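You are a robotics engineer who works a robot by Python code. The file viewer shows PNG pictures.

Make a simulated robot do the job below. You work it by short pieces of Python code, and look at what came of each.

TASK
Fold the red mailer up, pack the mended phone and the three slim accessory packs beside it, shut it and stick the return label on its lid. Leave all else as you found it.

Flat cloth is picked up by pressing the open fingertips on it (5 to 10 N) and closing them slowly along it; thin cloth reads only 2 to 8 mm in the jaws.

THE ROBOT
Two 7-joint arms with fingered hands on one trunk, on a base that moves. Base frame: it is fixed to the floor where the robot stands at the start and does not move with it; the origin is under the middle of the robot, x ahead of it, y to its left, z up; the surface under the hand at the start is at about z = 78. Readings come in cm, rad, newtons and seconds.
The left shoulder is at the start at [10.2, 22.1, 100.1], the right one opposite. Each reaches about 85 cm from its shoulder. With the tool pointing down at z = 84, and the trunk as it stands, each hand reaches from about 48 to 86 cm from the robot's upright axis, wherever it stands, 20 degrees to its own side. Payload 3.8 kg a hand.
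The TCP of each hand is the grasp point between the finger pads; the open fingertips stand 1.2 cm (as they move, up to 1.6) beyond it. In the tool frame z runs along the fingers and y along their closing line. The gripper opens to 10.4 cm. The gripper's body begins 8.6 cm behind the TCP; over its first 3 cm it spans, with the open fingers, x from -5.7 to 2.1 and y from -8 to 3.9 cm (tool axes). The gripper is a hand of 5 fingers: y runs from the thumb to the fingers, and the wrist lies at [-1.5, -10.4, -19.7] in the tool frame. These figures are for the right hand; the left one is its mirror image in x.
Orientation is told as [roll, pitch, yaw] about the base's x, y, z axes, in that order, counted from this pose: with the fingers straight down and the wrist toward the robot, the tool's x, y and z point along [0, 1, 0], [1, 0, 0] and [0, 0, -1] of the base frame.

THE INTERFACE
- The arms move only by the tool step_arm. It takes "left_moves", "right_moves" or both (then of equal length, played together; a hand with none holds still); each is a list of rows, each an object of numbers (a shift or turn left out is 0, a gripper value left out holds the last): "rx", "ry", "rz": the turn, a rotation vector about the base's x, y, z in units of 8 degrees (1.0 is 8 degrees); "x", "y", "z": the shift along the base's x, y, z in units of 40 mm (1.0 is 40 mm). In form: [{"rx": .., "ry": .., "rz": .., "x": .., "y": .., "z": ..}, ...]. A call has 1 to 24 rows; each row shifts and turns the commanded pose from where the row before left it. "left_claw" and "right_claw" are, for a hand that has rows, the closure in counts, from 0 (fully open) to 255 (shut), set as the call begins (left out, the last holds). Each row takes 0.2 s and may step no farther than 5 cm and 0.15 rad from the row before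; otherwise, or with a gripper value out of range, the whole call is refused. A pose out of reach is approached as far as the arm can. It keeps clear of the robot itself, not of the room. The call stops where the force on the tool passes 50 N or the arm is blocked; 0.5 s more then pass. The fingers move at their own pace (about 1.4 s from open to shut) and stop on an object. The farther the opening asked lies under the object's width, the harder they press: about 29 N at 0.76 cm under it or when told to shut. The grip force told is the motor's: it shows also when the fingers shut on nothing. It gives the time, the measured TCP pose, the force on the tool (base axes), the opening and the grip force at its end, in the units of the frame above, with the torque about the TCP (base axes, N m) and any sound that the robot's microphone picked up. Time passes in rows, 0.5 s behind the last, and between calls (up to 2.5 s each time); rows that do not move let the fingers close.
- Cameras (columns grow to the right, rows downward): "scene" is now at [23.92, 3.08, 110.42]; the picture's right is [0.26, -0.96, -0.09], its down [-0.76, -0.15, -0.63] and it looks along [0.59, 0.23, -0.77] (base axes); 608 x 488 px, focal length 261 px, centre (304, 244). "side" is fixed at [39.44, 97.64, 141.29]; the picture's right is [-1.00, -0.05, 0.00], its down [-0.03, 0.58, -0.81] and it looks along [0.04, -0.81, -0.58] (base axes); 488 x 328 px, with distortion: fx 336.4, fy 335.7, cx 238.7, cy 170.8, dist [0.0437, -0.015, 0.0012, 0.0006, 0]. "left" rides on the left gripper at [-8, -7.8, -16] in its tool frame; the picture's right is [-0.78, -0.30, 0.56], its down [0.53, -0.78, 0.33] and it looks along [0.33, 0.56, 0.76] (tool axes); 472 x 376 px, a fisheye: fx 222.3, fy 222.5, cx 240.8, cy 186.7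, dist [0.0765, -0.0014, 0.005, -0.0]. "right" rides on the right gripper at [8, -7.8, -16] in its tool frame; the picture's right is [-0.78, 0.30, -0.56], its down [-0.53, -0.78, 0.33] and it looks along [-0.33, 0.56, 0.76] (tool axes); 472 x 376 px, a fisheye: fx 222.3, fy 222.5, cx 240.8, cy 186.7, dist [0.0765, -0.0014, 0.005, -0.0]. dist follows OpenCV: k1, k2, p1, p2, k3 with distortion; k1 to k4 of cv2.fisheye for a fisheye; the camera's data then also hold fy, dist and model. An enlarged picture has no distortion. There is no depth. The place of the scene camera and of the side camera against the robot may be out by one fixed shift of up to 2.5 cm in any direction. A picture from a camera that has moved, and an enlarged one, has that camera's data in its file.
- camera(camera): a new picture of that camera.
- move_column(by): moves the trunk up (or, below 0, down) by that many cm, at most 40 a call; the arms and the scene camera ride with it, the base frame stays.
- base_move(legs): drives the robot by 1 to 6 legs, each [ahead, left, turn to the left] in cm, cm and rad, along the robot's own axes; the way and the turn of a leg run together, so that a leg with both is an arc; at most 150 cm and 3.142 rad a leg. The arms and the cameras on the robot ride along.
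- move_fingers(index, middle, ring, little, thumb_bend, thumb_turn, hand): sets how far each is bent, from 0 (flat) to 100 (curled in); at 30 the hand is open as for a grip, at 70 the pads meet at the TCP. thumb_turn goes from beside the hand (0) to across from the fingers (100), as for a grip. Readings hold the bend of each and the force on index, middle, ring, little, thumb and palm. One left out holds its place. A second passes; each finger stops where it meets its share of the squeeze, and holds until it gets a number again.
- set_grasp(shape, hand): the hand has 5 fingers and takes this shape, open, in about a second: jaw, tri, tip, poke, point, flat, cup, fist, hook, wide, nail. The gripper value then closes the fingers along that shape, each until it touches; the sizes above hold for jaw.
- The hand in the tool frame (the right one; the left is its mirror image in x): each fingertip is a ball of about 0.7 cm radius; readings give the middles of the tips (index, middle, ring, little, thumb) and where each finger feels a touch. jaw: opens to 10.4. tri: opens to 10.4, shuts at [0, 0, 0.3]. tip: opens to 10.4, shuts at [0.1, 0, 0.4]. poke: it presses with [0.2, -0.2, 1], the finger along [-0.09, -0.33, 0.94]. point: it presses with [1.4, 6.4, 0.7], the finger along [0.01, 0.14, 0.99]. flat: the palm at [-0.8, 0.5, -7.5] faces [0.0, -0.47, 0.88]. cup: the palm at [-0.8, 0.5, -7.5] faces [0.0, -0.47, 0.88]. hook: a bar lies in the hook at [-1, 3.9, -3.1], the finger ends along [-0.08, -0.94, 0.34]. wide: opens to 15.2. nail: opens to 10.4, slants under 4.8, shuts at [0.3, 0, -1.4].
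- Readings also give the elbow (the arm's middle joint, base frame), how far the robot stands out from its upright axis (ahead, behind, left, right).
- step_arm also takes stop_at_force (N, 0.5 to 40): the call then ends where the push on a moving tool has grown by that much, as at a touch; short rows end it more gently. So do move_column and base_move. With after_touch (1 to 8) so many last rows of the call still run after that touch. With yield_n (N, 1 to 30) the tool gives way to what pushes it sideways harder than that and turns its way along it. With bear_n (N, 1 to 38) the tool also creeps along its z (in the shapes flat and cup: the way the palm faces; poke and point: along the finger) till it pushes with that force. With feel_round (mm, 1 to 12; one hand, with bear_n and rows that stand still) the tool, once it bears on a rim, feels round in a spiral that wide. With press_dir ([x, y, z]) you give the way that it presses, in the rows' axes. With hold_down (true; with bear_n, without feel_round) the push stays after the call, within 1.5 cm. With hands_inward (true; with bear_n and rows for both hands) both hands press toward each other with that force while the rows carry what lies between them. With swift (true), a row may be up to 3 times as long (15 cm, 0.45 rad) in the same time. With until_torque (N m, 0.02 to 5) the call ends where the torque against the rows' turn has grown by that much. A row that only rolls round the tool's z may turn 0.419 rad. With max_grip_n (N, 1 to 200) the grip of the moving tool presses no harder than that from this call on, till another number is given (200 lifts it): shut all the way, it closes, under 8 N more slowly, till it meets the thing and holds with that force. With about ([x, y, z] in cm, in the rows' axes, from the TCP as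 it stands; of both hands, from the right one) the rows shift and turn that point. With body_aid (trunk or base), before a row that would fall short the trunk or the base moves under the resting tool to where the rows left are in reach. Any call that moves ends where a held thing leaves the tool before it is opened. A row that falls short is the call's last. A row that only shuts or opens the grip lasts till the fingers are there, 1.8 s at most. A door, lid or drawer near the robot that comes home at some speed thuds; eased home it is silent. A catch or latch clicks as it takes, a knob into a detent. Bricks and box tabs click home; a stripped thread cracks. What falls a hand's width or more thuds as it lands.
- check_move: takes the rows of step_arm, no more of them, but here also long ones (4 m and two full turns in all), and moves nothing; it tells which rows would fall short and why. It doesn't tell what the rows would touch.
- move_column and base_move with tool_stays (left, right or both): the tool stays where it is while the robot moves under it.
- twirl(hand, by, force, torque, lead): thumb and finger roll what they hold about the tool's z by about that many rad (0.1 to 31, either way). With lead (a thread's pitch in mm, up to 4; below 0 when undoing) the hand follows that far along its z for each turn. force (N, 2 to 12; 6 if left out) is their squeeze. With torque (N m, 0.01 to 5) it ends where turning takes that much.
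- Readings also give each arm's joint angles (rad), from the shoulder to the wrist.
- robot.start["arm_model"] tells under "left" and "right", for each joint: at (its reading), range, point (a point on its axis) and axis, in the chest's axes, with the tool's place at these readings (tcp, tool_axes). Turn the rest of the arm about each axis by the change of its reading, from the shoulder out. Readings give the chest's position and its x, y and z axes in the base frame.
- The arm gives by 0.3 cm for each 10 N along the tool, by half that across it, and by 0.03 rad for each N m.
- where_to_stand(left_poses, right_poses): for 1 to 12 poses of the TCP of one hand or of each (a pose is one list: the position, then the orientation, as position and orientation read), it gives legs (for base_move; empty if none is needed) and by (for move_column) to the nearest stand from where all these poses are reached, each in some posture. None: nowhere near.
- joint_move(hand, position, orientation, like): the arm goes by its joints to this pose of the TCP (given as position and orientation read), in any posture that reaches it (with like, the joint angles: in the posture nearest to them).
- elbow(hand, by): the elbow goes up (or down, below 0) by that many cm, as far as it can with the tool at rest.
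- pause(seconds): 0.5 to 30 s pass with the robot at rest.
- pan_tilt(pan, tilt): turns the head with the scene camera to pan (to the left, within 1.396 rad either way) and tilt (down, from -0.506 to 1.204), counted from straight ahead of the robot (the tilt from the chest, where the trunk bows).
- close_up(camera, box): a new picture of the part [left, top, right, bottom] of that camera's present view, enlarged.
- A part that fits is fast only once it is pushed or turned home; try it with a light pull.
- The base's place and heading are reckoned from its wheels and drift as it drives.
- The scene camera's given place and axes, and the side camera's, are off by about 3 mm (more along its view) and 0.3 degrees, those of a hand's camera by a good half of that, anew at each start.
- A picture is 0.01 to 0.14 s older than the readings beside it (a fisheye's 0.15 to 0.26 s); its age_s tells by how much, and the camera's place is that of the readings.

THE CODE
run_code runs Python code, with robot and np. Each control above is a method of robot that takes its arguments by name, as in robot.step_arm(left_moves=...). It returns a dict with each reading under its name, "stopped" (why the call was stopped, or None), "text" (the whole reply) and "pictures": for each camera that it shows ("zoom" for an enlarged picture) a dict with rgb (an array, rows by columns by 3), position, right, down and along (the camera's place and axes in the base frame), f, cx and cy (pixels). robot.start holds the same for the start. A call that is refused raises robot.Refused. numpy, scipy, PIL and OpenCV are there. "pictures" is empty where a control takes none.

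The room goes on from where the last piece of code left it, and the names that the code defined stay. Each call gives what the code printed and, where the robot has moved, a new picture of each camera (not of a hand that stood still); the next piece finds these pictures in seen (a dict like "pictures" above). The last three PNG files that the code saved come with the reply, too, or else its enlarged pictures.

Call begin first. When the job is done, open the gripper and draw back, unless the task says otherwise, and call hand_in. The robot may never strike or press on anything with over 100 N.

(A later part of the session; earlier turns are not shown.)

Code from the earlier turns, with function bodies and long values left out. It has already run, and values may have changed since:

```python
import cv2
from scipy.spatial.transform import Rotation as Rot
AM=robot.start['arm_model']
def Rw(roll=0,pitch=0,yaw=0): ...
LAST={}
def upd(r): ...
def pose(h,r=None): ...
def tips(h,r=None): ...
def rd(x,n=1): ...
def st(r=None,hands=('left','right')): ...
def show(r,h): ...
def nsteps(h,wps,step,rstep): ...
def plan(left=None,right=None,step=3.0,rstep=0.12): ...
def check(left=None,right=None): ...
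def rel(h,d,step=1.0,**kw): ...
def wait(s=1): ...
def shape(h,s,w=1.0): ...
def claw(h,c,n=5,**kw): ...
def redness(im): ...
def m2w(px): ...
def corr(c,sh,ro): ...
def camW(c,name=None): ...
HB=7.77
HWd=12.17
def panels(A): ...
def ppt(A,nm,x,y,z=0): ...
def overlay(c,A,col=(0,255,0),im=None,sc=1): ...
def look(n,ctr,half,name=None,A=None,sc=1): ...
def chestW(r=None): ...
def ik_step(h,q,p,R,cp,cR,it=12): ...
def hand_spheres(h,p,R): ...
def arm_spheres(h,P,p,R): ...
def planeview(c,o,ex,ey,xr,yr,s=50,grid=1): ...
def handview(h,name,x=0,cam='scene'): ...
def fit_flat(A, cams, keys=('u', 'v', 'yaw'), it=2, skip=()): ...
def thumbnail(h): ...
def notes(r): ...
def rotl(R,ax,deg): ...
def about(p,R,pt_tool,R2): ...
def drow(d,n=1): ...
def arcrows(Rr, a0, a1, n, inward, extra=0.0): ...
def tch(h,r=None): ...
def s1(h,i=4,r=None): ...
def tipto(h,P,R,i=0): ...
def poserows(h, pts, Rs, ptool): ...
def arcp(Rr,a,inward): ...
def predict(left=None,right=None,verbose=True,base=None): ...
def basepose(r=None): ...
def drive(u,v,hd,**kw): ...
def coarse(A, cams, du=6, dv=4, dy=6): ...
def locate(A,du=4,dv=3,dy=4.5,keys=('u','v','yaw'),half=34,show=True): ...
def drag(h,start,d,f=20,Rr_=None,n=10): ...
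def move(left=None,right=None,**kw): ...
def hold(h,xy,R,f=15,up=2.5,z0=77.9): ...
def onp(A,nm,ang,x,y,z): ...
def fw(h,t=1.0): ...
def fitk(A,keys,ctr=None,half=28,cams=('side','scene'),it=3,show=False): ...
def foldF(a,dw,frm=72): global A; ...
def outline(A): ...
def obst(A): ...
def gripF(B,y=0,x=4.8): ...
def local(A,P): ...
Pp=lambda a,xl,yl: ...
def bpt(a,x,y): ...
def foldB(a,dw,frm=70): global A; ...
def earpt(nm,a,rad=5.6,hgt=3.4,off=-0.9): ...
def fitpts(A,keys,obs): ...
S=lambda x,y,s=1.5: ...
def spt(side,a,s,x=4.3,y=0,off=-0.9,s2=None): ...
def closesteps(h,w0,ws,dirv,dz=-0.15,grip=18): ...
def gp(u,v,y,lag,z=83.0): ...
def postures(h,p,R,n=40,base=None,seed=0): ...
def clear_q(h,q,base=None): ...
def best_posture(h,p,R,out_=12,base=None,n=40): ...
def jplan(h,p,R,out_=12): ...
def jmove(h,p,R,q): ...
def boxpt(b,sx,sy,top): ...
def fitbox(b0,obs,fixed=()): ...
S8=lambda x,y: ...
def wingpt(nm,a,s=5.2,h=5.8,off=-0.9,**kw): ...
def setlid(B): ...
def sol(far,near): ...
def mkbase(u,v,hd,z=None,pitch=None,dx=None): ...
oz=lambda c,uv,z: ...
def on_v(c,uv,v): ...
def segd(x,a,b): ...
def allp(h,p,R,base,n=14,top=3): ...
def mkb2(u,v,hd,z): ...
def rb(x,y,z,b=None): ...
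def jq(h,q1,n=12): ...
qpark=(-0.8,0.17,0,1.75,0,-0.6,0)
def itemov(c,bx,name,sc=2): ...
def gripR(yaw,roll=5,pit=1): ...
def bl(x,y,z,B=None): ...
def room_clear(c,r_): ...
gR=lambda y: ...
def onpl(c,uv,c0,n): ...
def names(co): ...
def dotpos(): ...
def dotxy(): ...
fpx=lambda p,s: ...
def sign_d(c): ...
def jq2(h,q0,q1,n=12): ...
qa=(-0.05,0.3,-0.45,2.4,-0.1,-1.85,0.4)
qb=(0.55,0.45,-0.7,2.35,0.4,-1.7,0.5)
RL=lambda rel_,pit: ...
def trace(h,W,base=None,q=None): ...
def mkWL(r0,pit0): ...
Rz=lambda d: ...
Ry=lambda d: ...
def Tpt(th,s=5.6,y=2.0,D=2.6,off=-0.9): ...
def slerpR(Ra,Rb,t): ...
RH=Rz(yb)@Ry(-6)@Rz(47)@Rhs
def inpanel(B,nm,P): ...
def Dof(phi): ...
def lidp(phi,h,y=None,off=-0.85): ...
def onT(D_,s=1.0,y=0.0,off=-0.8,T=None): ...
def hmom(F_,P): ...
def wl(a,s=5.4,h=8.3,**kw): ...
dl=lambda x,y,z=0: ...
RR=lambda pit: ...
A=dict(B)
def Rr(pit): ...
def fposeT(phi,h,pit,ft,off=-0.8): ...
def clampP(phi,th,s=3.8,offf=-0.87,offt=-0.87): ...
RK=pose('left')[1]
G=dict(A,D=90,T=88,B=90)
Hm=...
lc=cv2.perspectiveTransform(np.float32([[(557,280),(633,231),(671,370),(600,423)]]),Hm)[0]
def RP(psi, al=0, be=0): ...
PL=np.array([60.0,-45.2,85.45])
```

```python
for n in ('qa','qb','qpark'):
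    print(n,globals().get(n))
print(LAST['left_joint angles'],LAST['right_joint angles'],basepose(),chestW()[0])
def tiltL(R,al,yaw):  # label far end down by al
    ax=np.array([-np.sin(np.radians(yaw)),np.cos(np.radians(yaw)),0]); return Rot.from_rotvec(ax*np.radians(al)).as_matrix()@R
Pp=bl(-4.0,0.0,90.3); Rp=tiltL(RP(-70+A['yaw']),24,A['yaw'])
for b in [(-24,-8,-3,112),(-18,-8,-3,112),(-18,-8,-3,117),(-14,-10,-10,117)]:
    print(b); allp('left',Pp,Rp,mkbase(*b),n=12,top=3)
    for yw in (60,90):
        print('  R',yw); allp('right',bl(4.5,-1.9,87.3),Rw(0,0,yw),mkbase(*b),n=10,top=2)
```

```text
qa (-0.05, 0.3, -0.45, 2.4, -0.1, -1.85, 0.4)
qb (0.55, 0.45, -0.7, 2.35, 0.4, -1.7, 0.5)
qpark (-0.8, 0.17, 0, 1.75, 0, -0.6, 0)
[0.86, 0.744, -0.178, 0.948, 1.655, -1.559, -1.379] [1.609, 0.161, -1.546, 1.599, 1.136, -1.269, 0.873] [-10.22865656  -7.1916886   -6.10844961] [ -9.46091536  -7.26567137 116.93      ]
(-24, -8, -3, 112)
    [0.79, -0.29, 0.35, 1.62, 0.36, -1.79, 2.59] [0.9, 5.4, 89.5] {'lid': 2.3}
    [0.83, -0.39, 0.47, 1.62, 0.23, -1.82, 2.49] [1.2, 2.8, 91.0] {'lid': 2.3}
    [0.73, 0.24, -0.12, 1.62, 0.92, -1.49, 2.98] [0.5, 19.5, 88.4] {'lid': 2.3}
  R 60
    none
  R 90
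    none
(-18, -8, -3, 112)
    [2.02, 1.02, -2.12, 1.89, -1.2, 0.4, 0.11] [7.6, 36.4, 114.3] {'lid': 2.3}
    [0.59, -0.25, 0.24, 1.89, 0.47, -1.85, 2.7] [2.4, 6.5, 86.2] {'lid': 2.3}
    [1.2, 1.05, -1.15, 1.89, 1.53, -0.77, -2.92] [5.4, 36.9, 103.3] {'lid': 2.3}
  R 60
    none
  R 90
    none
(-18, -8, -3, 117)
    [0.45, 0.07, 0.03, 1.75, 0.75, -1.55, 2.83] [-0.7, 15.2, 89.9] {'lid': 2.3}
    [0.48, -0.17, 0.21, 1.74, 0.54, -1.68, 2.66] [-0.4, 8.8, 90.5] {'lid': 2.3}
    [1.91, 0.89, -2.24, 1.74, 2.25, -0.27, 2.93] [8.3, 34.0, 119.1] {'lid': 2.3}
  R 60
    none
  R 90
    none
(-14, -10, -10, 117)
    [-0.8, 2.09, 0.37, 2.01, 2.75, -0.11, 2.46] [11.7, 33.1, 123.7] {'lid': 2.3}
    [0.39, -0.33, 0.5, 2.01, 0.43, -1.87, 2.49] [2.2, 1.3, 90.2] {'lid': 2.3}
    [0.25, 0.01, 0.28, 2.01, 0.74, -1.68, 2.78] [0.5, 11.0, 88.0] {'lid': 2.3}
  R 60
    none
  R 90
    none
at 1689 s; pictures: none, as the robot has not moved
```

```python
def solve(h,p,R,base,q0):
    q,e,P=ik_step(h,np.array(q0,float),np.asarray(p,float),R,*base,it=60)
    mn=clear_q(h,q,base)[0]; return q,e,P,mn,arm_spheres(h,P,np.asarray(p,float),R)
def aa(Sl,Sr): return min(np.linalg.norm(a[0]-b[0])-a[1]-b[1] for a in Sl for b in Sr)
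res=[]
for bu in (-14,-10,-6):
  for bv in (-14,-7,0):
    for hd in (-10,0,10,20):
      base=mkbase(bu,bv,hd,117)
      ql,el,Pl,ml,Sl=solve('left',Pp,Rp,base,[1.0,1.0,-1.0,1.9,-1.6,0.8,0.2])
      if el>0.01: continue
      ml={k:v for k,v in ml.items() if k not in('lid','tray')}
      for yw in (45,60,75,90):
        for pit in (0,-15):
          qr,er,Pr,mr,Sr=solve('right',bl(4.5,-1.9,87.3),Rw(0,pit,yw),base,LAST['right_joint angles'])
          if er>0.01 or qr[3]<0.7: continue
          mr={k:v for k,v in mr.items() if k not in('lid','tray')}
          res.append((min(min(ml.values()),min(mr.values()),aa(Sl,Sr)),(bu,bv,hd),yw,pit,rd(ql,1),rd(Pl[3],0),rd(qr,1),rd(Pr[3],0),round(min(ml.values()),1),round(min(mr.values()),1),round(aa(Sl,Sr),1)))
res.sort(key=lambda x:-x[0])
for x in res[:16]: print(x)
```

```text
(np.float64(2.5887267370577707), (-14, 0, 0), 45, 0, [1.0, 0.8, -1.2, 1.8, -2.0, 0.8, 0.4], [9.0, 40.0, 103.0], [1.5, 0.3, -1.5, 1.1, 1.4, -0.8, 0.0], [18.0, -27.0, 111.0], np.float64(5.3), np.float64(2.6), np.float64(3.2))
(np.float64(2.4786049268849553), (-14, -7, 0), 45, 0, [1.0, 0.9, -1.1, 1.9, -1.8, 0.7, 0.2], [5.0, 37.0, 105.0], [1.5, 0.0, -1.5, 0.9, 1.4, -0.8, 0.0], [19.0, -27.0, 111.0], np.float64(8.6), np.float64(2.5), np.float64(3.2))
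(np.float64(2.432242339511628), (-10, -7, -10), 45, 0, [0.8, 1.3, -1.0, 2.2, -1.9, 0.6, 0.4], [10.0, 40.0, 110.0], [1.5, -0.1, -1.5, 0.8, 1.3, -0.8, 0.0], [19.0, -27.0, 111.0], np.float64(5.5), np.float64(2.4), np.float64(3.2))
(np.float64(2.2343400667826403), (-10, 0, -10), 45, 0, [0.9, 1.1, -1.1, 2.1, -2.1, 0.7, 0.7], [14.0, 43.0, 106.0], [1.5, 0.1, -1.5, 1.1, 1.4, -0.8, 0.0], [18.0, -27.0, 110.0], np.float64(2.2), np.float64(2.5), np.float64(3.2))
(np.float64(1.69512902411594), (-14, 0, 10), 45, 0, [1.1, 0.5, -1.3, 1.7, -1.9, 0.8, 0.3], [7.0, 38.0, 103.0], [1.5, 0.6, -1.5, 1.3, 1.3, -0.8, 0.2], [21.0, -30.0, 111.0], np.float64(7.3), np.float64(1.7), np.float64(3.2))
(np.float64(1.4840548760531318), (-10, 0, 0), 45, 0, [1.0, 0.8, -1.2, 2.0, -2.1, 0.8, 0.5], [11.0, 42.0, 104.0], [1.5, 0.4, -1.5, 1.3, 1.3, -0.8, 0.2], [22.0, -30.0, 111.0], np.float64(3.6), np.float64(1.5), np.float64(3.2))
(np.float64(1.2901690132729824), (-14, -14, 10), 45, 0, [1.0, 0.8, -1.1, 1.7, -1.6, 0.9, -0.1], [1.0, 30.0, 104.0], [1.5, 0.1, -1.5, 0.9, 1.2, -0.8, 0.2], [22.0, -31.0, 111.0], np.float64(9.7), np.float64(1.3), np.float64(3.2))
(np.float64(1.253002774262689), (-14, 0, 20), 45, 0, [1.2, 0.3, -1.3, 1.5, -1.8, 0.8, 0.2], [4.0, 36.0, 103.0], [1.5, 0.9, -1.6, 1.5, 1.3, -0.8, 0.3], [24.0, -32.0, 113.0], np.float64(9.7), np.float64(1.3), np.float64(3.2))
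(np.float64(1.250188316472432), (-14, -7, 10), 45, 0, [1.0, 0.7, -1.1, 1.7, -1.7, 0.8, 0.1], [3.0, 35.0, 103.0], [1.5, 0.4, -1.5, 1.2, 1.3, -0.8, 0.3], [22.0, -31.0, 111.0], np.float64(9.7), np.float64(1.3), np.float64(3.2))
(np.float64(1.248862258385671), (-10, -14, 0), 45, 0, [0.8, 1.2, -1.0, 2.0, -1.6, 0.7, 0.0], [4.0, 34.0, 108.0], [1.5, -0.1, -1.5, 0.9, 1.2, -0.8, 0.2], [22.0, -31.0, 111.0], np.float64(9.7), np.float64(1.2), np.float64(3.2))
(np.float64(1.2154498245006575), (-6, -14, -10), 45, 0, [0.6, 1.6, -1.0, 2.3, -1.5, 0.3, 0.1], [8.0, 36.0, 117.0], [1.5, -0.3, -1.5, 0.9, 1.2, -0.9, 0.2], [22.0, -31.0, 110.0], np.float64(9.7), np.float64(1.2), np.float64(3.2))
(np.float64(1.114456082068835), (-10, -7, 0), 45, 0, [0.9, 1.0, -1.1, 2.0, -1.8, 0.7, 0.3], [7.0, 39.0, 105.0], [1.5, 0.2, -1.5, 1.1, 1.2, -0.9, 0.3], [23.0, -31.0, 110.0], np.float64(6.8), np.float64(1.1), np.float64(3.2))
(np.float64(1.1081091054537895), (-14, 0, 0), 60, 0, [1.0, 0.8, -1.2, 1.8, -2.0, 0.8, 0.4], [9.0, 40.0, 103.0], [1.5, 0.2, -1.5, 0.9, 1.6, -0.9, -0.5], [18.0, -25.0, 110.0], np.float64(5.3), np.float64(1.1), np.float64(5.2))
(np.float64(1.0481395661626083), (-6, 0, -10), 45, 0, [0.8, 1.1, -1.1, 2.3, -2.3, 0.7, 0.8], [16.0, 44.0, 106.0], [1.5, 0.2, -1.6, 1.3, 1.2, -0.9, 0.2], [22.0, -30.0, 110.0], np.float64(1.0), np.float64(1.4), np.float64(3.2))
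(np.float64(1.0397837740478133), (-6, -7, -10), 45, 0, [0.7, 1.4, -1.0, 2.3, -2.0, 0.5, 0.6], [12.0, 41.0, 111.0], [1.5, -0.0, -1.6, 1.1, 1.2, -0.9, 0.3], [23.0, -31.0, 110.0], np.float64(4.4), np.float64(1.0), np.float64(3.2))
(np.float64(1.030825372894669), (-10, 0, -10), 60, 0, [0.9, 1.1, -1.1, 2.1, -2.1, 0.7, 0.7], [14.0, 43.0, 106.0], [1.5, 0.0, -1.5, 0.9, 1.6, -0.9, -0.5], [19.0, -26.0, 110.0], np.float64(2.2), np.float64(1.0), np.float64(5.2))
at 1689 s; pictures: none, as the robot has not moved
```

```python
setlid(None)
for bx in [(38,3,30),(38,7,30),(38,7,38),(39,10,38),(37,4,22)]:
  Bq=dict(A,u=bx[0],v=bx[1],yaw=bx[2]); res=[]
  Pp=bl(-4.0,0.0,90.3,Bq); Rp=tiltL(RP(-70+bx[2]),24,bx[2])
  for bu in (-26,-21,-16):
    for bv in (-10,-3,4):
      for hd in (0,10,20):
        base=mkbase(bu,bv,hd,117)
        ql,el,Pl,ml,Sl=solve('left',Pp,Rp,base,[1.0,1.0,-1.0,1.9,-1.6,0.8,0.2])
        if el>0.01: continue
        for yw in (bx[2]+20,bx[2]+35):
          qr,er,Pr,mr,Sr=solve('right',bl(4.5,-1.9,87.3,Bq),Rw(0,0,yw),base,LAST['right_joint angles'])
          if er>0.01 or qr[3]<0.9: continue
          res.append((round(float(min(min(ml.values()),min(mr.values()),aa(Sl,Sr)+2)),1),(bu,bv,hd),yw,rd(ql,1),rd(Pl[3],0),rd(qr,1),rd(Pr[3],0),rd([min(ml.values()),min(mr.values()),aa(Sl,Sr)],1)))
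  res.sort(key=lambda x:-x[0]); print(bx,obst(Bq),rd(outline(Bq)[:,0].min()))
  for x in res[:3]: print('  ',x)
```

```text
(38, 3, 30) {'sign': 3.7, 'blue': 5.2, 'orange': 15.9, 'part': 36.9, 'wall': 33.1} 25.0
   (5.7, (-26, 4, 10), 50, [1.2, 0.3, -1.3, 1.4, -1.8, 0.8, 0.2], [-2.0, 37.0, 104.0], [1.5, 0.5, -1.5, 1.0, 1.6, -0.8, -0.3], [10.0, -23.0, 111.0], [8.4, 6.0, 3.7])
   (5.7, (-26, 4, 20), 50, [1.2, 0.0, -1.3, 1.1, -1.7, 0.8, 0.0], [-4.0, 34.0, 105.0], [1.5, 0.8, -1.5, 1.2, 1.6, -0.8, -0.1], [12.0, -26.0, 112.0], [9.7, 6.0, 3.7])
   (5.6, (-26, -3, 20), 50, [1.2, 0.2, -1.2, 1.2, -1.6, 0.9, -0.1], [-6.0, 31.0, 104.0], [1.5, 0.6, -1.5, 1.1, 1.5, -0.8, -0.0], [14.0, -28.0, 112.0], [9.7, 5.6, 3.7])
(38, 7, 30) {'sign': 7.7, 'blue': 8.7, 'orange': 16.5, 'part': 33.1, 'wall': 33.1} 25.0
   (6.9, (-26, 4, 20), 65, [1.2, 0.1, -1.3, 1.2, -1.7, 0.8, -0.0], [-5.0, 36.0, 104.0], [1.5, 0.7, -1.5, 1.0, 1.7, -0.9, -0.5], [13.0, -22.0, 111.0], [9.2, 6.9, 5.9])
   (6.5, (-21, -3, 10), 65, [1.0, 0.7, -1.1, 1.7, -1.7, 0.8, 0.1], [-4.0, 39.0, 103.0], [1.5, 0.3, -1.5, 0.9, 1.6, -0.9, -0.4], [15.0, -24.0, 111.0], [6.8, 6.5, 5.9])
   (5.7, (-26, -3, 20), 50, [1.2, 0.3, -1.2, 1.2, -1.6, 0.9, -0.2], [-7.0, 33.0, 104.0], [1.5, 0.5, -1.5, 1.0, 1.4, -0.8, -0.0], [14.0, -24.0, 111.0], [9.7, 8.4, 3.7])
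(38, 7, 38) {'sign': 7.8, 'blue': 9.3, 'orange': 16.3, 'part': 32.5, 'wall': 32.3} 24.2
   (6.9, (-26, 4, 20), 73, [1.2, 0.1, -1.4, 1.3, -1.8, 0.7, 0.3], [-5.0, 36.0, 105.0], [1.4, 0.6, -1.4, 0.9, 1.8, -1.0, -0.8], [14.0, -20.0, 110.0], [9.0, 6.9, 5.9])
   (5.7, (-26, -3, 20), 58, [1.2, 0.3, -1.3, 1.3, -1.7, 0.8, 0.1], [-7.0, 33.0, 104.0], [1.5, 0.5, -1.5, 0.9, 1.6, -0.8, -0.3], [14.0, -23.0, 111.0], [9.7, 8.0, 3.7])
   (5.7, (-26, 4, 20), 58, [1.2, 0.1, -1.4, 1.3, -1.8, 0.7, 0.3], [-5.0, 36.0, 105.0], [1.5, 0.7, -1.5, 1.1, 1.7, -0.8, -0.3], [13.0, -22.0, 112.0], [9.0, 8.2, 3.7])
(39, 10, 38) {'sign': 10.8, 'blue': 11.1, 'orange': 16.9, 'part': 29.9, 'wall': 31.3} 25.2
   (6.8, (-21, -3, 20), 73, [1.1, 0.5, -1.2, 1.5, -1.8, 0.8, 0.2], [-6.0, 37.0, 103.0], [1.5, 0.4, -1.5, 1.0, 1.7, -0.9, -0.5], [19.0, -22.0, 111.0], [8.6, 6.8, 5.9])
   (5.7, (-26, 4, 20), 58, [1.2, 0.2, -1.3, 1.2, -1.8, 0.8, 0.2], [-6.0, 37.0, 105.0], [1.5, 0.6, -1.5, 1.0, 1.7, -0.8, -0.3], [14.0, -19.0, 112.0], [8.1, 10.0, 3.7])
   (5.7, (-21, -3, 20), 58, [1.1, 0.5, -1.2, 1.5, -1.8, 0.8, 0.2], [-6.0, 37.0, 103.0], [1.5, 0.5, -1.5, 1.1, 1.5, -0.8, -0.0], [19.0, -24.0, 111.0], [8.6, 7.9, 3.7])
(37, 4, 22) {'sign': 5.0, 'blue': 6.2, 'orange': 17.9, 'part': 36.4, 'wall': 35.1} 25.0
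   (5.7, (-26, -10, 20), 42, [1.2, 0.3, -1.1, 1.1, -1.4, 1.0, -0.5], [-8.0, 27.0, 104.0], [1.5, 0.4, -1.5, 1.0, 1.2, -0.8, 0.3], [14.0, -29.0, 111.0], [9.7, 7.3, 3.7])
   (5.7, (-26, -3, 10), 42, [1.1, 0.5, -1.1, 1.4, -1.6, 0.9, -0.2], [-5.0, 35.0, 103.0], [1.5, 0.3, -1.5, 1.0, 1.4, -0.8, 0.1], [10.0, -26.0, 111.0], [9.7, 7.9, 3.7])
   (5.7, (-26, -3, 20), 42, [1.2, 0.2, -1.2, 1.2, -1.5, 1.0, -0.3], [-7.0, 31.0, 104.0], [1.5, 0.7, -1.5, 1.2, 1.3, -0.8, 0.3], [14.0, -29.0, 112.0], [9.7, 7.4, 3.7])
at 1689 s; pictures: none, as the robot has not moved
```

```python
upd(robot.pan_tilt(pan=0.25,tilt=0.75))
move(left=(pose('left')[0]+[-4,6,6],pose('left')[1]),step=2)
R=Rw(0,-1.5,A['yaw'])
move(right=(bl(-0.5,0.3,89.0),R),step=1.5)
r=rel('right',[0,0,-2.6],0.3,stop_at_force=3)
print(tch('right'))
d=np.array([39,7,0])-[A['u'],A['v'],0]
r=upd(robot.step_arm(right_moves=[{}]*5+drow(d,14)+[{}],bear_n=9)); st(r,('right',)); notes(r); print(tch('right'))
rel('right',[0,0,1.2],0.4); rel('right',[0,0,5],1.5)
G=dict(A,u=39.3,v=6.8)
B=fitk(G,['u','v','yaw'],bl(0,0,84,G),18,cams=('scene','side'),it=5,show=True)
```

```text
t=1691.6 stopped=None
  left p [46.55, 29.51, 95.85] rpy [-0.3, -20.3, -72.3] F [0.3, -0.1, 0.1] w 9.61 ff [0.0, 0.0, 0.0, 0.1, 0.0, 0.1] elb [12.4, 35.3, 103.8]
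t=1693.3 stopped=None
  right p [44.05, 2.34, 89.05] rpy [0.1, -1.4, 29.5] F [-0.1, -0.4, -0.5] w 5.45 ff [0.1, 0.1, 0.1, 0.1, 0.1, 0.1] elb [20.9, -33.7, 111.5]
t=1695.6 stopped=stopped in row 9 (right hand): the force on the tool changed by as much as was asked; the commanded pose now lies on the row's line, as far along as the tool got
  right p [43.82, 2.55, 87.08] rpy [0.1, -1.8, 29.4] F [-1.1, 0.2, 2.7] w 5.43 ff [1.5, 1.0, 0.0, 0.1, 0.1, 0.0] elb [20.6, -33.7, 110.5]
[(0, [1.01, 3.6, 1.24]), (1, [-0.75, 3.3, 1.17])]
t=1700.1 stopped=None
  right p [38.49, 7.06, 86.87] rpy [-0.2, -1.8, 29.2] F [2.1, -1.3, 8.5] w 5.64 ff [1.4, 2.0, 0.0, 0.0, 4.6, 0.1] elb [20.3, -31.1, 109.5]
[(0, [1.03, 3.82, 1.19]), (1, [-0.79, 3.41, 1.16]), (4, [0.48, -3.96, 1.16])]
t=1701.2 stopped=None
  right p [38.33, 7.22, 87.74] rpy [-0.1, -1.8, 29.2] F [0.7, -0.4, 0.3] w 5.5 ff [0.0, 0.0, 0.1, 0.0, 0.0, 0.0] elb [20.5, -31.2, 109.9]
t=1702.4 stopped=None
  right p [38.13, 7.23, 92.61] rpy [-0.1, -1.8, 29.2] F [-0.6, 1.0, -0.3] w 5.5 ff [0.1, 0.0, 0.1, 0.1, 0.0, 0.0] elb [20.7, -31.2, 111.7]
fit 30 rms 2.21 {'u': 39.76, 'v': 7.21, 'yaw': 36.53}
at 1702 s; pictures: scene, right, left, side, z1.png, z2.png
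```

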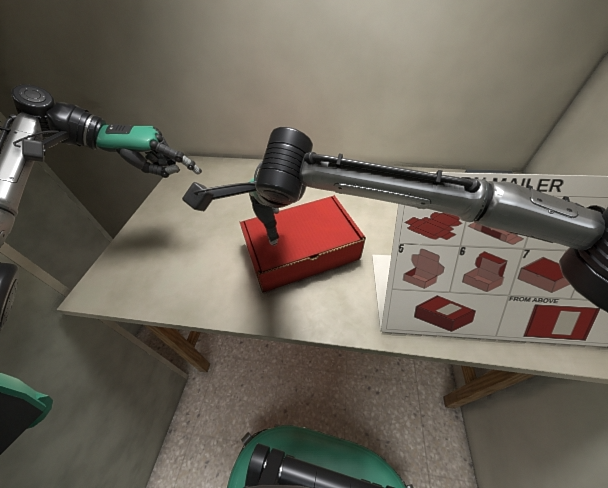

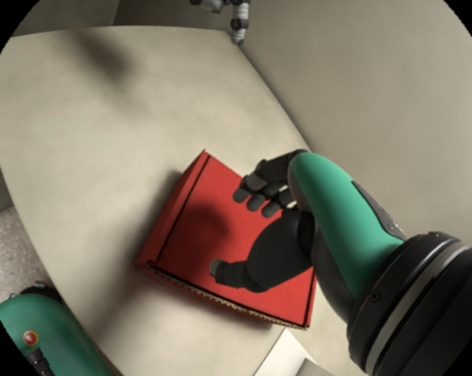

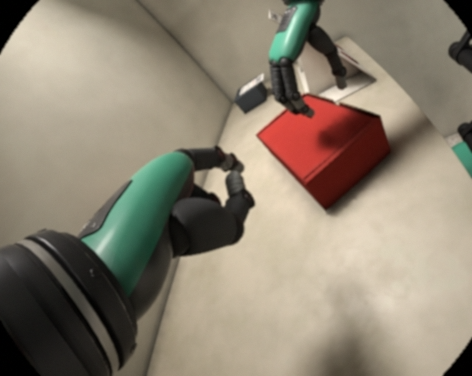

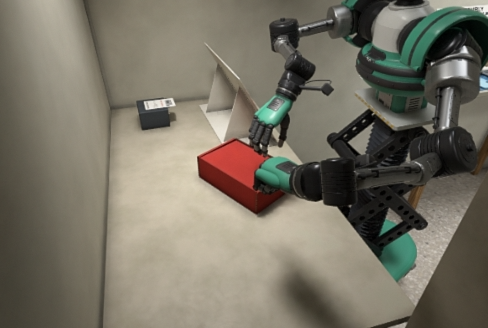

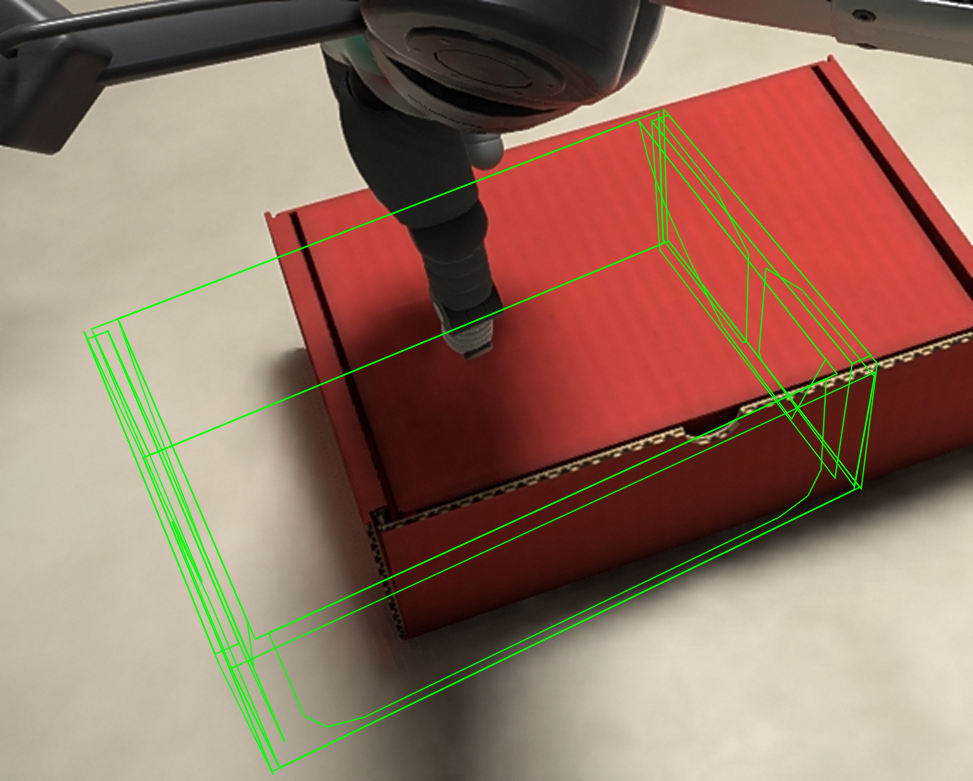

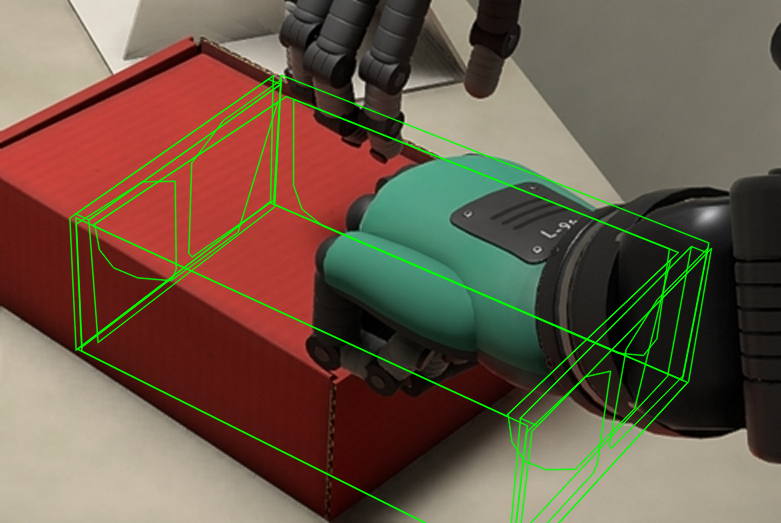

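```python
B=fitk(dict(A),['u','v','yaw'],bl(0,0,84),18,cams=('scene','side'),it=5,show=False); A.update(B)
setlid(A)
move(right=(pose('right')[0]+[-3,-3,8],pose('right')[1]),step=2)
drive(-28,-7,-3)
print(LAST['right_joint angles'])
for q in (qb,): jq('right',q)
jq2('right',LAST['right_joint angles'],qb); jq2('right',qb,qa); jq2('right',qa,qpark)
```

```text
fit 339 rms 2.17 {'u': 44.47, 'v': 2.2, 'yaw': 29.91}
t=1703.9 stopped=None
  right p [35.42, 4.27, 100.61] rpy [-0.1, -1.8, 29.2] F [-0.6, 0.1, -0.4] w 5.5 ff [0.0, 0.0, 0.1, 0.0, 0.1, 0.0] elb [20.9, -34.7, 115.3]
t=1706.4 stopped=None
  left p [26.62, 32.66, 95.81] rpy [-0.4, -20.2, -69.2] F [-0.0, 0.2, 0.2] w 9.61 ff [0.1, 0.0, 0.0, 0.0, 0.0, 0.1] elb [-7.8, 36.9, 104.0]
  right p [16.74, 6.98, 100.65] rpy [-0.1, -1.8, 32.4] F [1.1, 1.0, -0.3] w 5.5 ff [0.0, 0.1, 0.1, 0.0, 0.0, 0.0] elb [4.5, -32.3, 115.7]
base [-28.0, -7.0, -3.1]
[1.648, 0.159, -1.435, 1.758, 0.984, -1.328, 1.011]
 min {'part': 41.3, 'wall': 62.8, 'table': 22.1, 'sign': 19.7, 'rwall': 14.1, 'prn': 51.8, 'lid': 25.2, 'tray': 36.9}
 path [[17.0, 7.0, 101.0], [15.0, 5.0, 99.0], [14.0, 1.0, 97.0], [13.0, -5.0, 95.0], [11.0, -13.0, 92.0]]  elb [[4.0, -33.0, 116.0], [3.0, -35.0, 108.0], [-1.0, -37.0, 102.0], [-6.0, -39.0, 97.0], [-12.0, -41.0, 93.0]]
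tips clear 12.6 [[17.0, 7.0, 101.0], [15.0, 5.0, 99.0], [14.0, 1.0, 97.0], [13.0, -5.0, 95.0], [11.0, -13.0, 92.0]]
tips clear 9.0 [[11.0, -13.0, 92.0], [10.0, -15.0, 89.0], [8.0, -17.0, 86.0], [6.0, -20.0, 83.0], [3.0, -23.0, 81.0]]
tips clear 12.4 [[3.0, -23.0, 81.0], [1.0, -24.0, 72.0], [-3.0, -27.0, 63.0], [-11.0, -30.0, 55.0], [-22.0, -35.0, 50.0]]
at 1706 s; pictures: scene, right, left, side, 1524_zoom.png, 1526_zoom.png
```

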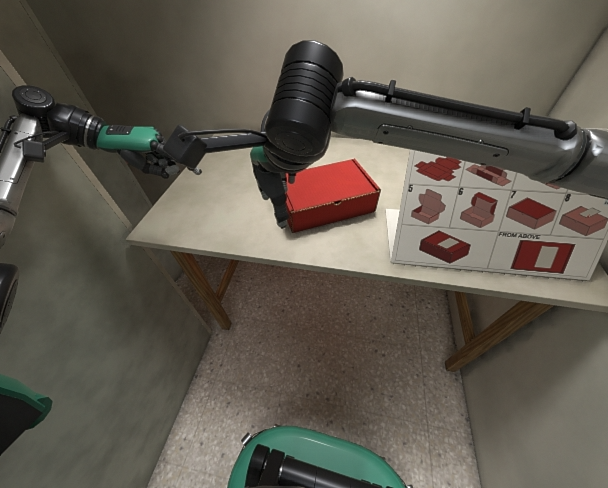

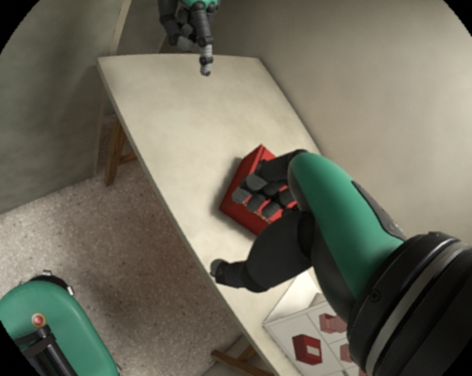

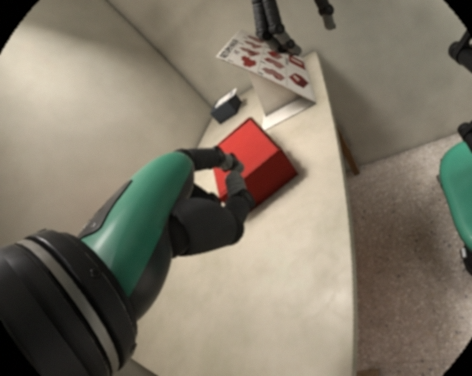

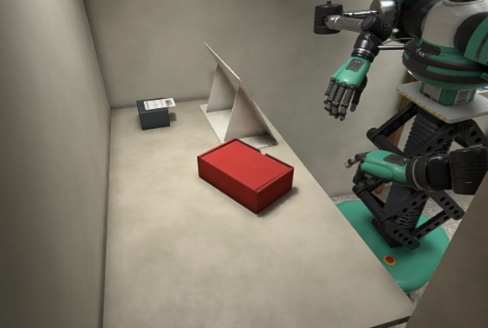

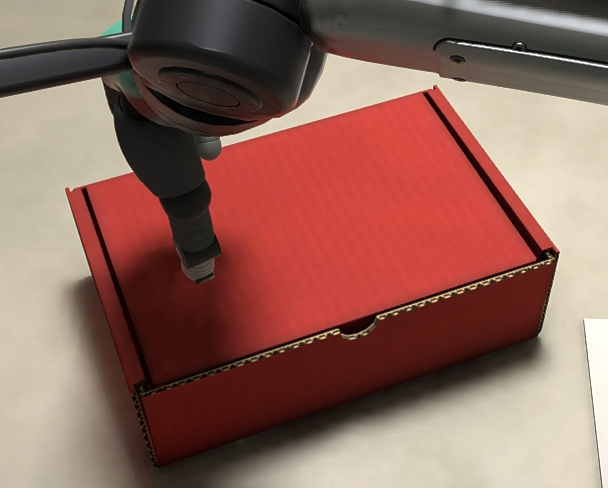

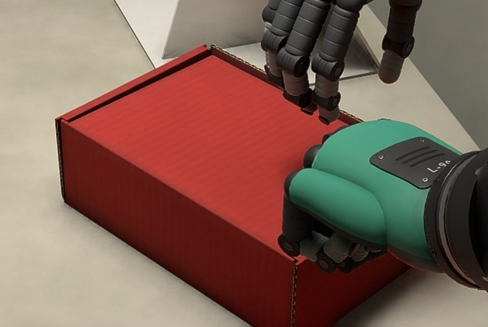

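```python
for q in (qb,qa,qpark):
    p,R=jq('right',q); jmove('right',p,R,q)
print(LAST['stands out'])
upd(robot.pan_tilt(pan=-0.35,tilt=0.5))
z=look('scene',[33,-36,91],25,'z1.png',None,1.8)
```

```text
min {'part': 41.3, 'wall': 62.8, 'table': 22.1, 'sign': 19.7, 'rwall': 14.1, 'prn': 51.8, 'lid': 25.2, 'tray': 36.9}
 path [[17.0, 7.0, 101.0], [15.0, 5.0, 99.0], [14.0, 1.0, 97.0], [13.0, -5.0, 95.0], [11.0, -13.0, 92.0]]  elb [[4.0, -33.0, 116.0], [3.0, -35.0, 108.0], [-1.0, -37.0, 102.0], [-6.0, -39.0, 97.0], [-12.0, -41.0, 93.0]]
t=1708.9 stopped=None
  right p [11.39, -12.67, 92.16] rpy [-1.5, -0.6, 24.7] F [0.7, 0.5, 0.1] w 5.5 ff [0.1, 0.0, 0.1, 0.0, 0.1, 0.1] elb [-12.1, -41.2, 92.8]
  q [0.543, 0.449, -0.691, 2.354, 0.398, -1.702, 0.492]
 min {'part': 58.9, 'wall': 68.6, 'table': 16.6, 'sign': 19.0, 'rwall': 14.1, 'prn': 50.5, 'lid': 29.1, 'tray': 40.6}
 path [[11.0, -13.0, 92.0], [10.0, -15.0, 89.0], [8.0, -17.0, 86.0], [6.0, -20.0, 83.0], [3.0, -23.0, 81.0]]  elb [[-12.0, -41.0, 93.0], [-16.0, -40.0, 91.0], [-19.0, -39.0, 89.0], [-23.0, -38.0, 89.0], [-27.0, -37.0, 88.0]]
t=1710.6 stopped=None
  right p [2.59, -23.17, 80.64] rpy [-9.1, 16.5, -1.9] F [0.1, 0.2, -0.5] w 5.5 ff [0.1, 0.1, 0.1, 0.0, 0.0, 0.0] elb [-27.4, -36.6, 88.2]
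  q [-0.051, 0.298, -0.447, 2.403, -0.101, -1.854, 0.393]
 min {'part': 63.1, 'wall': 75.7, 'table': 14.7, 'sign': 17.9, 'rwall': 18.6, 'prn': 52.5, 'lid': 35.5, 'tray': 40.5}
 path [[3.0, -23.0, 81.0], [1.0, -24.0, 72.0], [-3.0, -27.0, 63.0], [-11.0, -30.0, 55.0], [-22.0, -35.0, 50.0]]  elb [[-27.0, -37.0, 88.0], [-32.0, -36.0, 89.0], [-37.0, -35.0, 91.0], [-42.0, -34.0, 93.0], [-46.0, -33.0, 97.0]]
t=1712.8 stopped=None
  right p [-22.44, -34.63, 50.2] rpy [-6.4, 23.9, 2.1] F [-0.5, 0.5, 0.0] w 5.5 ff [0.0, 0.0, 0.1, 0.0, 0.1, 0.1] elb [-45.9, -33.5, 97.0]
  q [-0.806, 0.185, -0.005, 1.756, -0.002, -0.593, 0.017]
[58.0, 37.0, 64.2, 32.8]
at 1714 s; pictures: scene, right, side, z1.png
```

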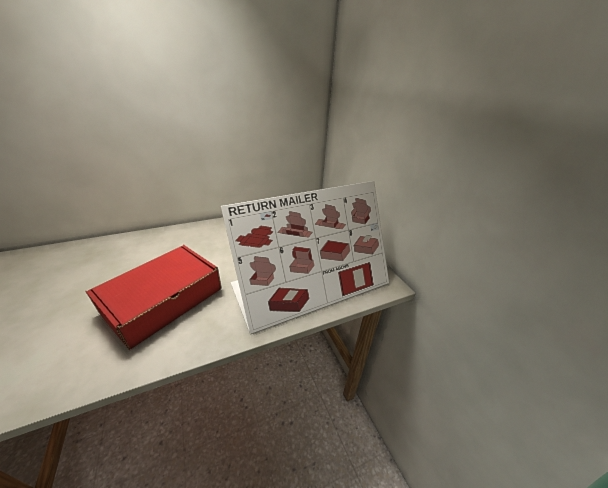

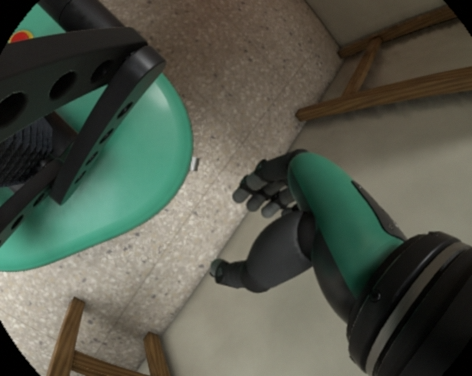

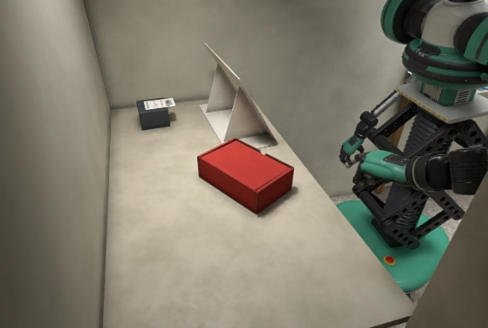

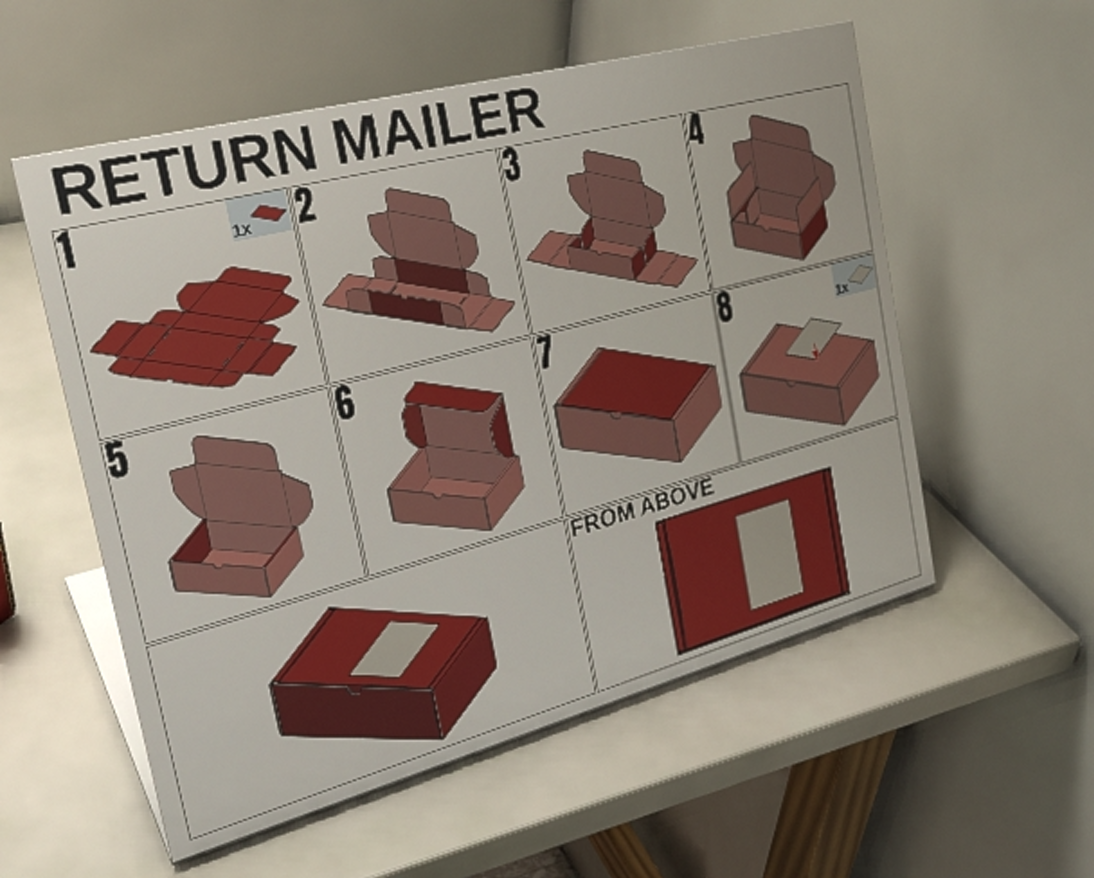

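```python
upd(robot.pan_tilt(pan=0.25,tilt=0.7))
shape('left','jaw',1.5); claw('left',0,5)
RHk=Rw(0,20,A['yaw']-90)
W=[(np.array([24,22,98.]),Rw(0,0,-60)),(np.array([23,12,98.]),RHk)]
trace('left',W); predict(left=W)
move(left=W)
print(LAST['left_fingertips'])
W2=[tipto('left',bl(4,-14.3,92),RHk,1),tipto('left',bl(4,-14.3,84),RHk,1)]; W2.append((W2[-1][0]+[-6,5.7,0],RHk))
b=mkbase(-6,-7,-8,117)
for w in W2:
    q,e,P,mn,S=solve('left',w[0],w[1],b,LAST['left_joint angles']); print(rd(w[0]),round(e,3),rd(q,2),rd(P[3]),{k:round(float(v),1) for k,v in mn.items() if v<10})
p,R=W2[1]; print([rd(local(A,p+R@np.array(t)),1) for t in LAST['left_fingertips']],[rd(p+R@np.array(t),1) for t in LAST['left_fingertips']])
```

```text
[24.0, 22.0, 98.0] e0.00 elb [-9.0, 38.0, 104.0] wr [20.0, 32.0, 118.0] [0.7, 1.0, -0.2, 1.7, 1.5, -1.6, -0.7] {'part': 7.7}
[23.0, 12.0, 98.0] e0.00 elb [-1.0, 32.0, 105.0] wr [23.0, 15.0, 120.0] [1.1, 0.7, -0.6, 1.7, 1.2, -1.8, -0.3] {}
 pred left err 0.001 q [1.06, 0.72, -0.61, 1.7, 1.22, -1.81, -0.32] elb [-1.4, 31.7, 104.9] {'part': 3.6}
 pred arm-arm 44.1
t=1721.2 stopped=None
  left p [22.8, 12.16, 97.92] rpy [0.0, 20.3, -60.1] F [0.2, -0.6, -0.8] w 10.15 ff [0.0, 0.0, 0.1, 0.0, 0.0, 0.0] elb [-1.3, 32.0, 105.0]
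[[-0.68, 5.81, 0.24], [1.16, 5.88, 0.41], [2.71, 5.97, 0.03], [4.33, 5.41, -1.73], [0.04, -5.93, 0.19]]
[51.4, -4.1, 94.4] 0.0 [1.22, 0.39, -0.81, 1.34, 1.04, -1.67, -0.24] [27.7, 19.7, 105.6] {'sign': 9.0}
[51.4, -4.1, 86.4] 0.0 [1.09, 0.38, -0.83, 1.3, 0.97, -1.53, -0.28] [26.1, 19.8, 102.4] {'sign': 6.3, 'lid': 6.1}
[45.4, 1.6, 86.4] 0.0 [0.9, 0.63, -0.75, 1.68, 1.03, -1.58, -0.2] [22.0, 27.0, 100.5] {'lid': 5.9}
[[2.2, -14.3, 5.9], [4.0, -14.3, 5.8], [5.6, -14.5, 6.1], [7.2, -14.6, 7.9], [2.9, -3.3, 10.0]] [[53.5, -9.1, 84.2], [55.1, -8.2, 84.0], [56.5, -7.6, 84.3], [58.0, -6.9, 86.2], [48.6, 0.8, 88.2]]
at 1721 s; pictures: scene, left, side
```

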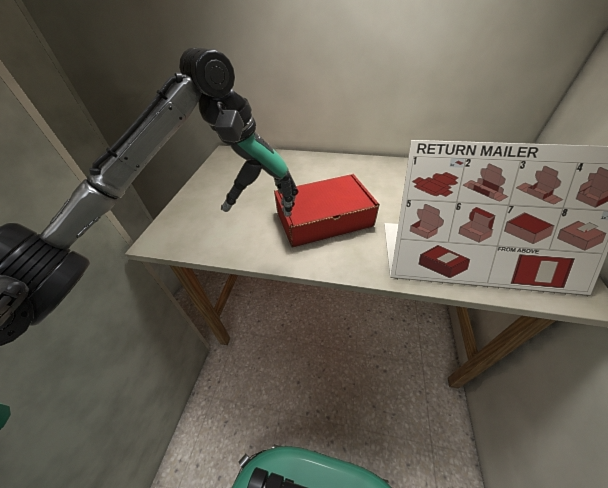

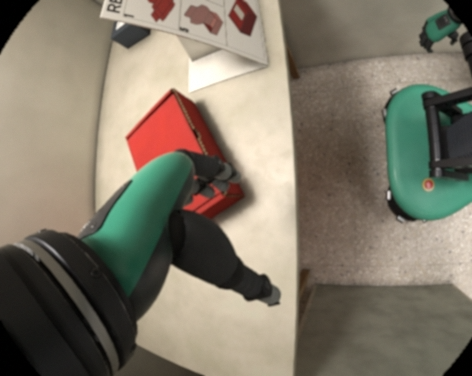

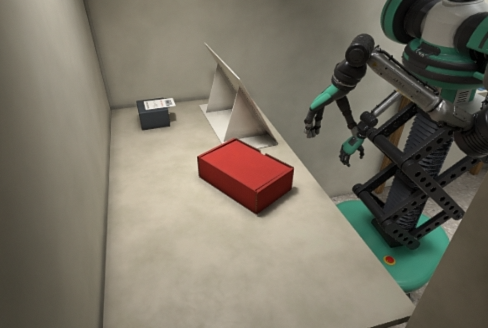

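```python
drive(-6,-7,-8)
B=fitk(dict(A),['u','v','yaw'],bl(0,0,84),18,cams=('scene','side'),it=5,show=True); A.update(B); setlid(A)
RHk=Rw(0,20,A['yaw']-90)
move(left=tipto('left',bl(3.6,-14.4,92),RHk,1),step=2)
r=move(left=tipto('left',bl(3.6,-14.4,84),RHk,1),step=1,stop_at_force=3)
print([rd(local(A,t),1) for t in tips('left')])
```

```text
t=1724.0 stopped=None
  left p [46.91, 7.48, 97.97] rpy [0.1, 20.1, -65.1] F [0.5, 0.2, -0.1] w 10.15 ff [0.0, 0.1, 0.1, 0.1, 0.1, 0.0] elb [24.4, 29.3, 105.2]
  right p [-2.42, -35.1, 50.16] rpy [-6.4, 24.2, -3.0] F [-0.1, -0.4, -1.0] w 5.5 ff [0.1, 0.0, 0.1, 0.1, 0.0, 0.0] elb [-25.8, -32.2, 96.7]
base [-5.8, -7.4, -8.1]
fit 364 rms 2.19 {'u': 44.47, 'v': 2.08, 'yaw': 30.13}
t=1725.9 stopped=None
  left p [51.01, -4.41, 94.43] rpy [-0.1, 20.3, -59.9] F [0.2, 0.2, 1.2] w 10.15 ff [0.0, 0.0, 0.1, 0.0, 0.1, 0.0] elb [27.9, 19.8, 104.8]
t=1729.6 stopped=None
  left p [51.09, -4.48, 86.47] rpy [-0.1, 19.8, -59.9] F [0.5, 0.2, 0.2] w 10.15 ff [0.1, 0.0, 0.0, 0.1, 0.1, 0.1] elb [26.6, 20.2, 101.5]
[[1.8, -14.4, 6.0], [3.6, -14.4, 5.8], [5.1, -14.6, 6.2], [6.8, -14.7, 8.0], [2.5, -3.3, 10.0]]
at 1730 s; pictures: scene, right, left, side, z1.png, z2.png
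```

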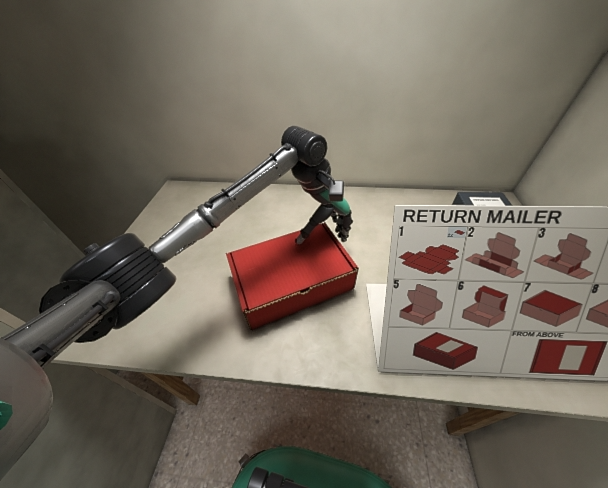

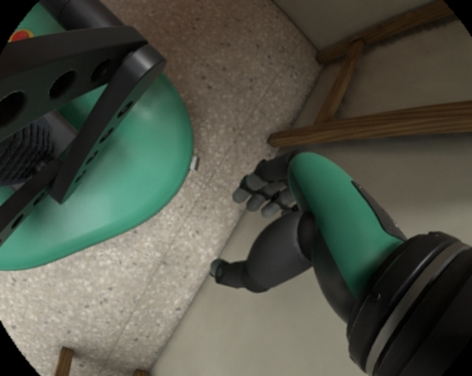

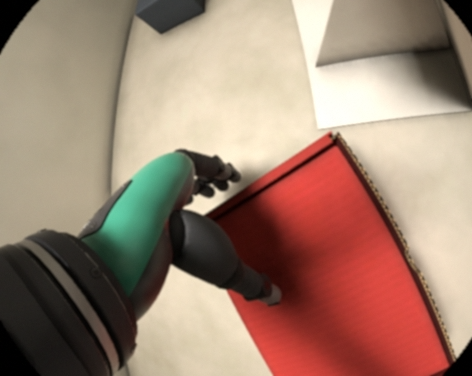

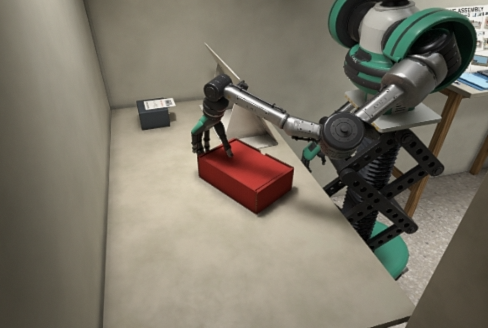

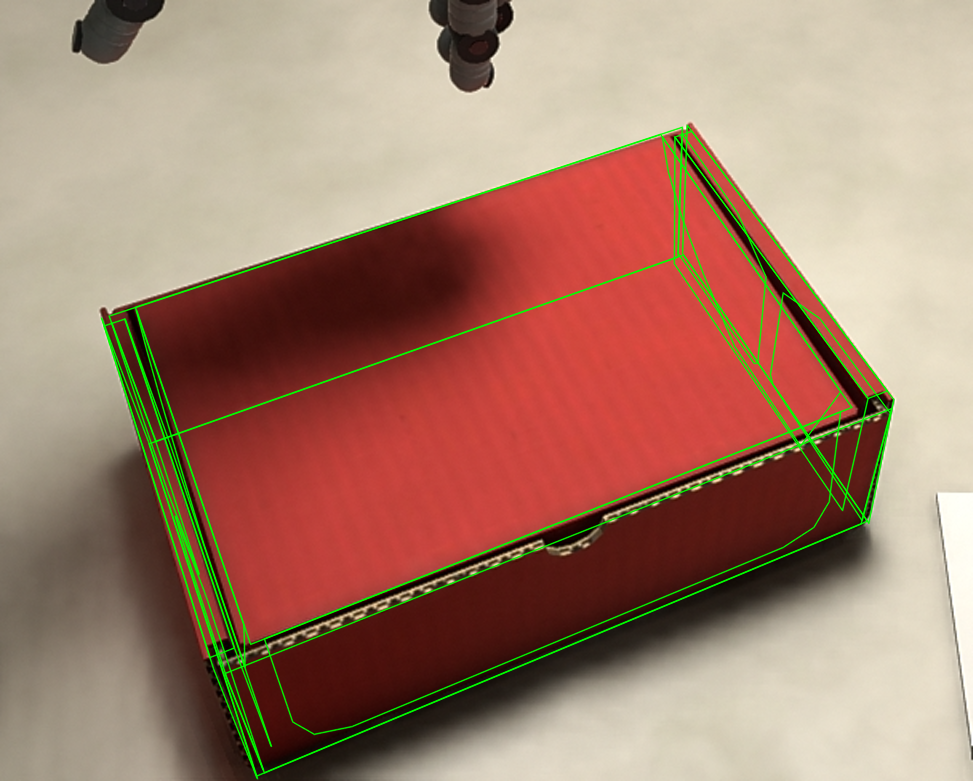

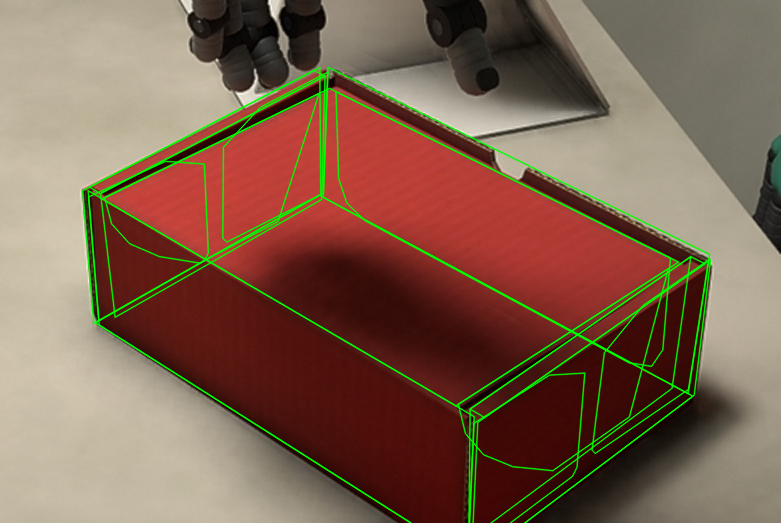

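```python
p,R=pose('left')
p1=p+dl(0.3,1.35,0); p2=p1+np.array([-5.4,5.0,0])
r=move(left=[(p1,R),(p2,R)],step=0.5,stop_at_force=8)
print(tch('left'))
move(left=[(pose('left')[0]+dl(0,-1.2,0),R),(pose('left')[0]+dl(0,-1.2,11),R)],step=1.5)
G=dict(A,u=39.2,v=7.0)
B=fitk(G,['u','v','yaw'],bl(0,0,84,G),18,cams=('scene','side'),it=6,show=True)
```

```text
t=1733.7 stopped=None
  left p [45.5, 1.72, 86.35] rpy [0.1, 19.5, -59.8] F [1.3, -1.7, 0.5] w 10.16 ff [1.5, 0.0, 0.0, 0.0, 0.0, 0.1] elb [22.5, 27.4, 100.5]
[(0, [-0.57, 4.66, 0.75])]
t=1736.0 stopped=None
  left p [45.86, 0.55, 97.32] rpy [-0.4, 19.8, -60.0] F [-0.5, -0.2, 0.0] w 10.37 ff [0.1, 0.1, 0.0, 0.1, 0.0, 0.0] elb [25.9, 25.6, 104.4]
fit 297 rms 2.39 {'u': 39.64, 'v': 7.11, 'yaw': 29.01}
at 1736 s; pictures: scene, left, side, z1.png, z2.png
```

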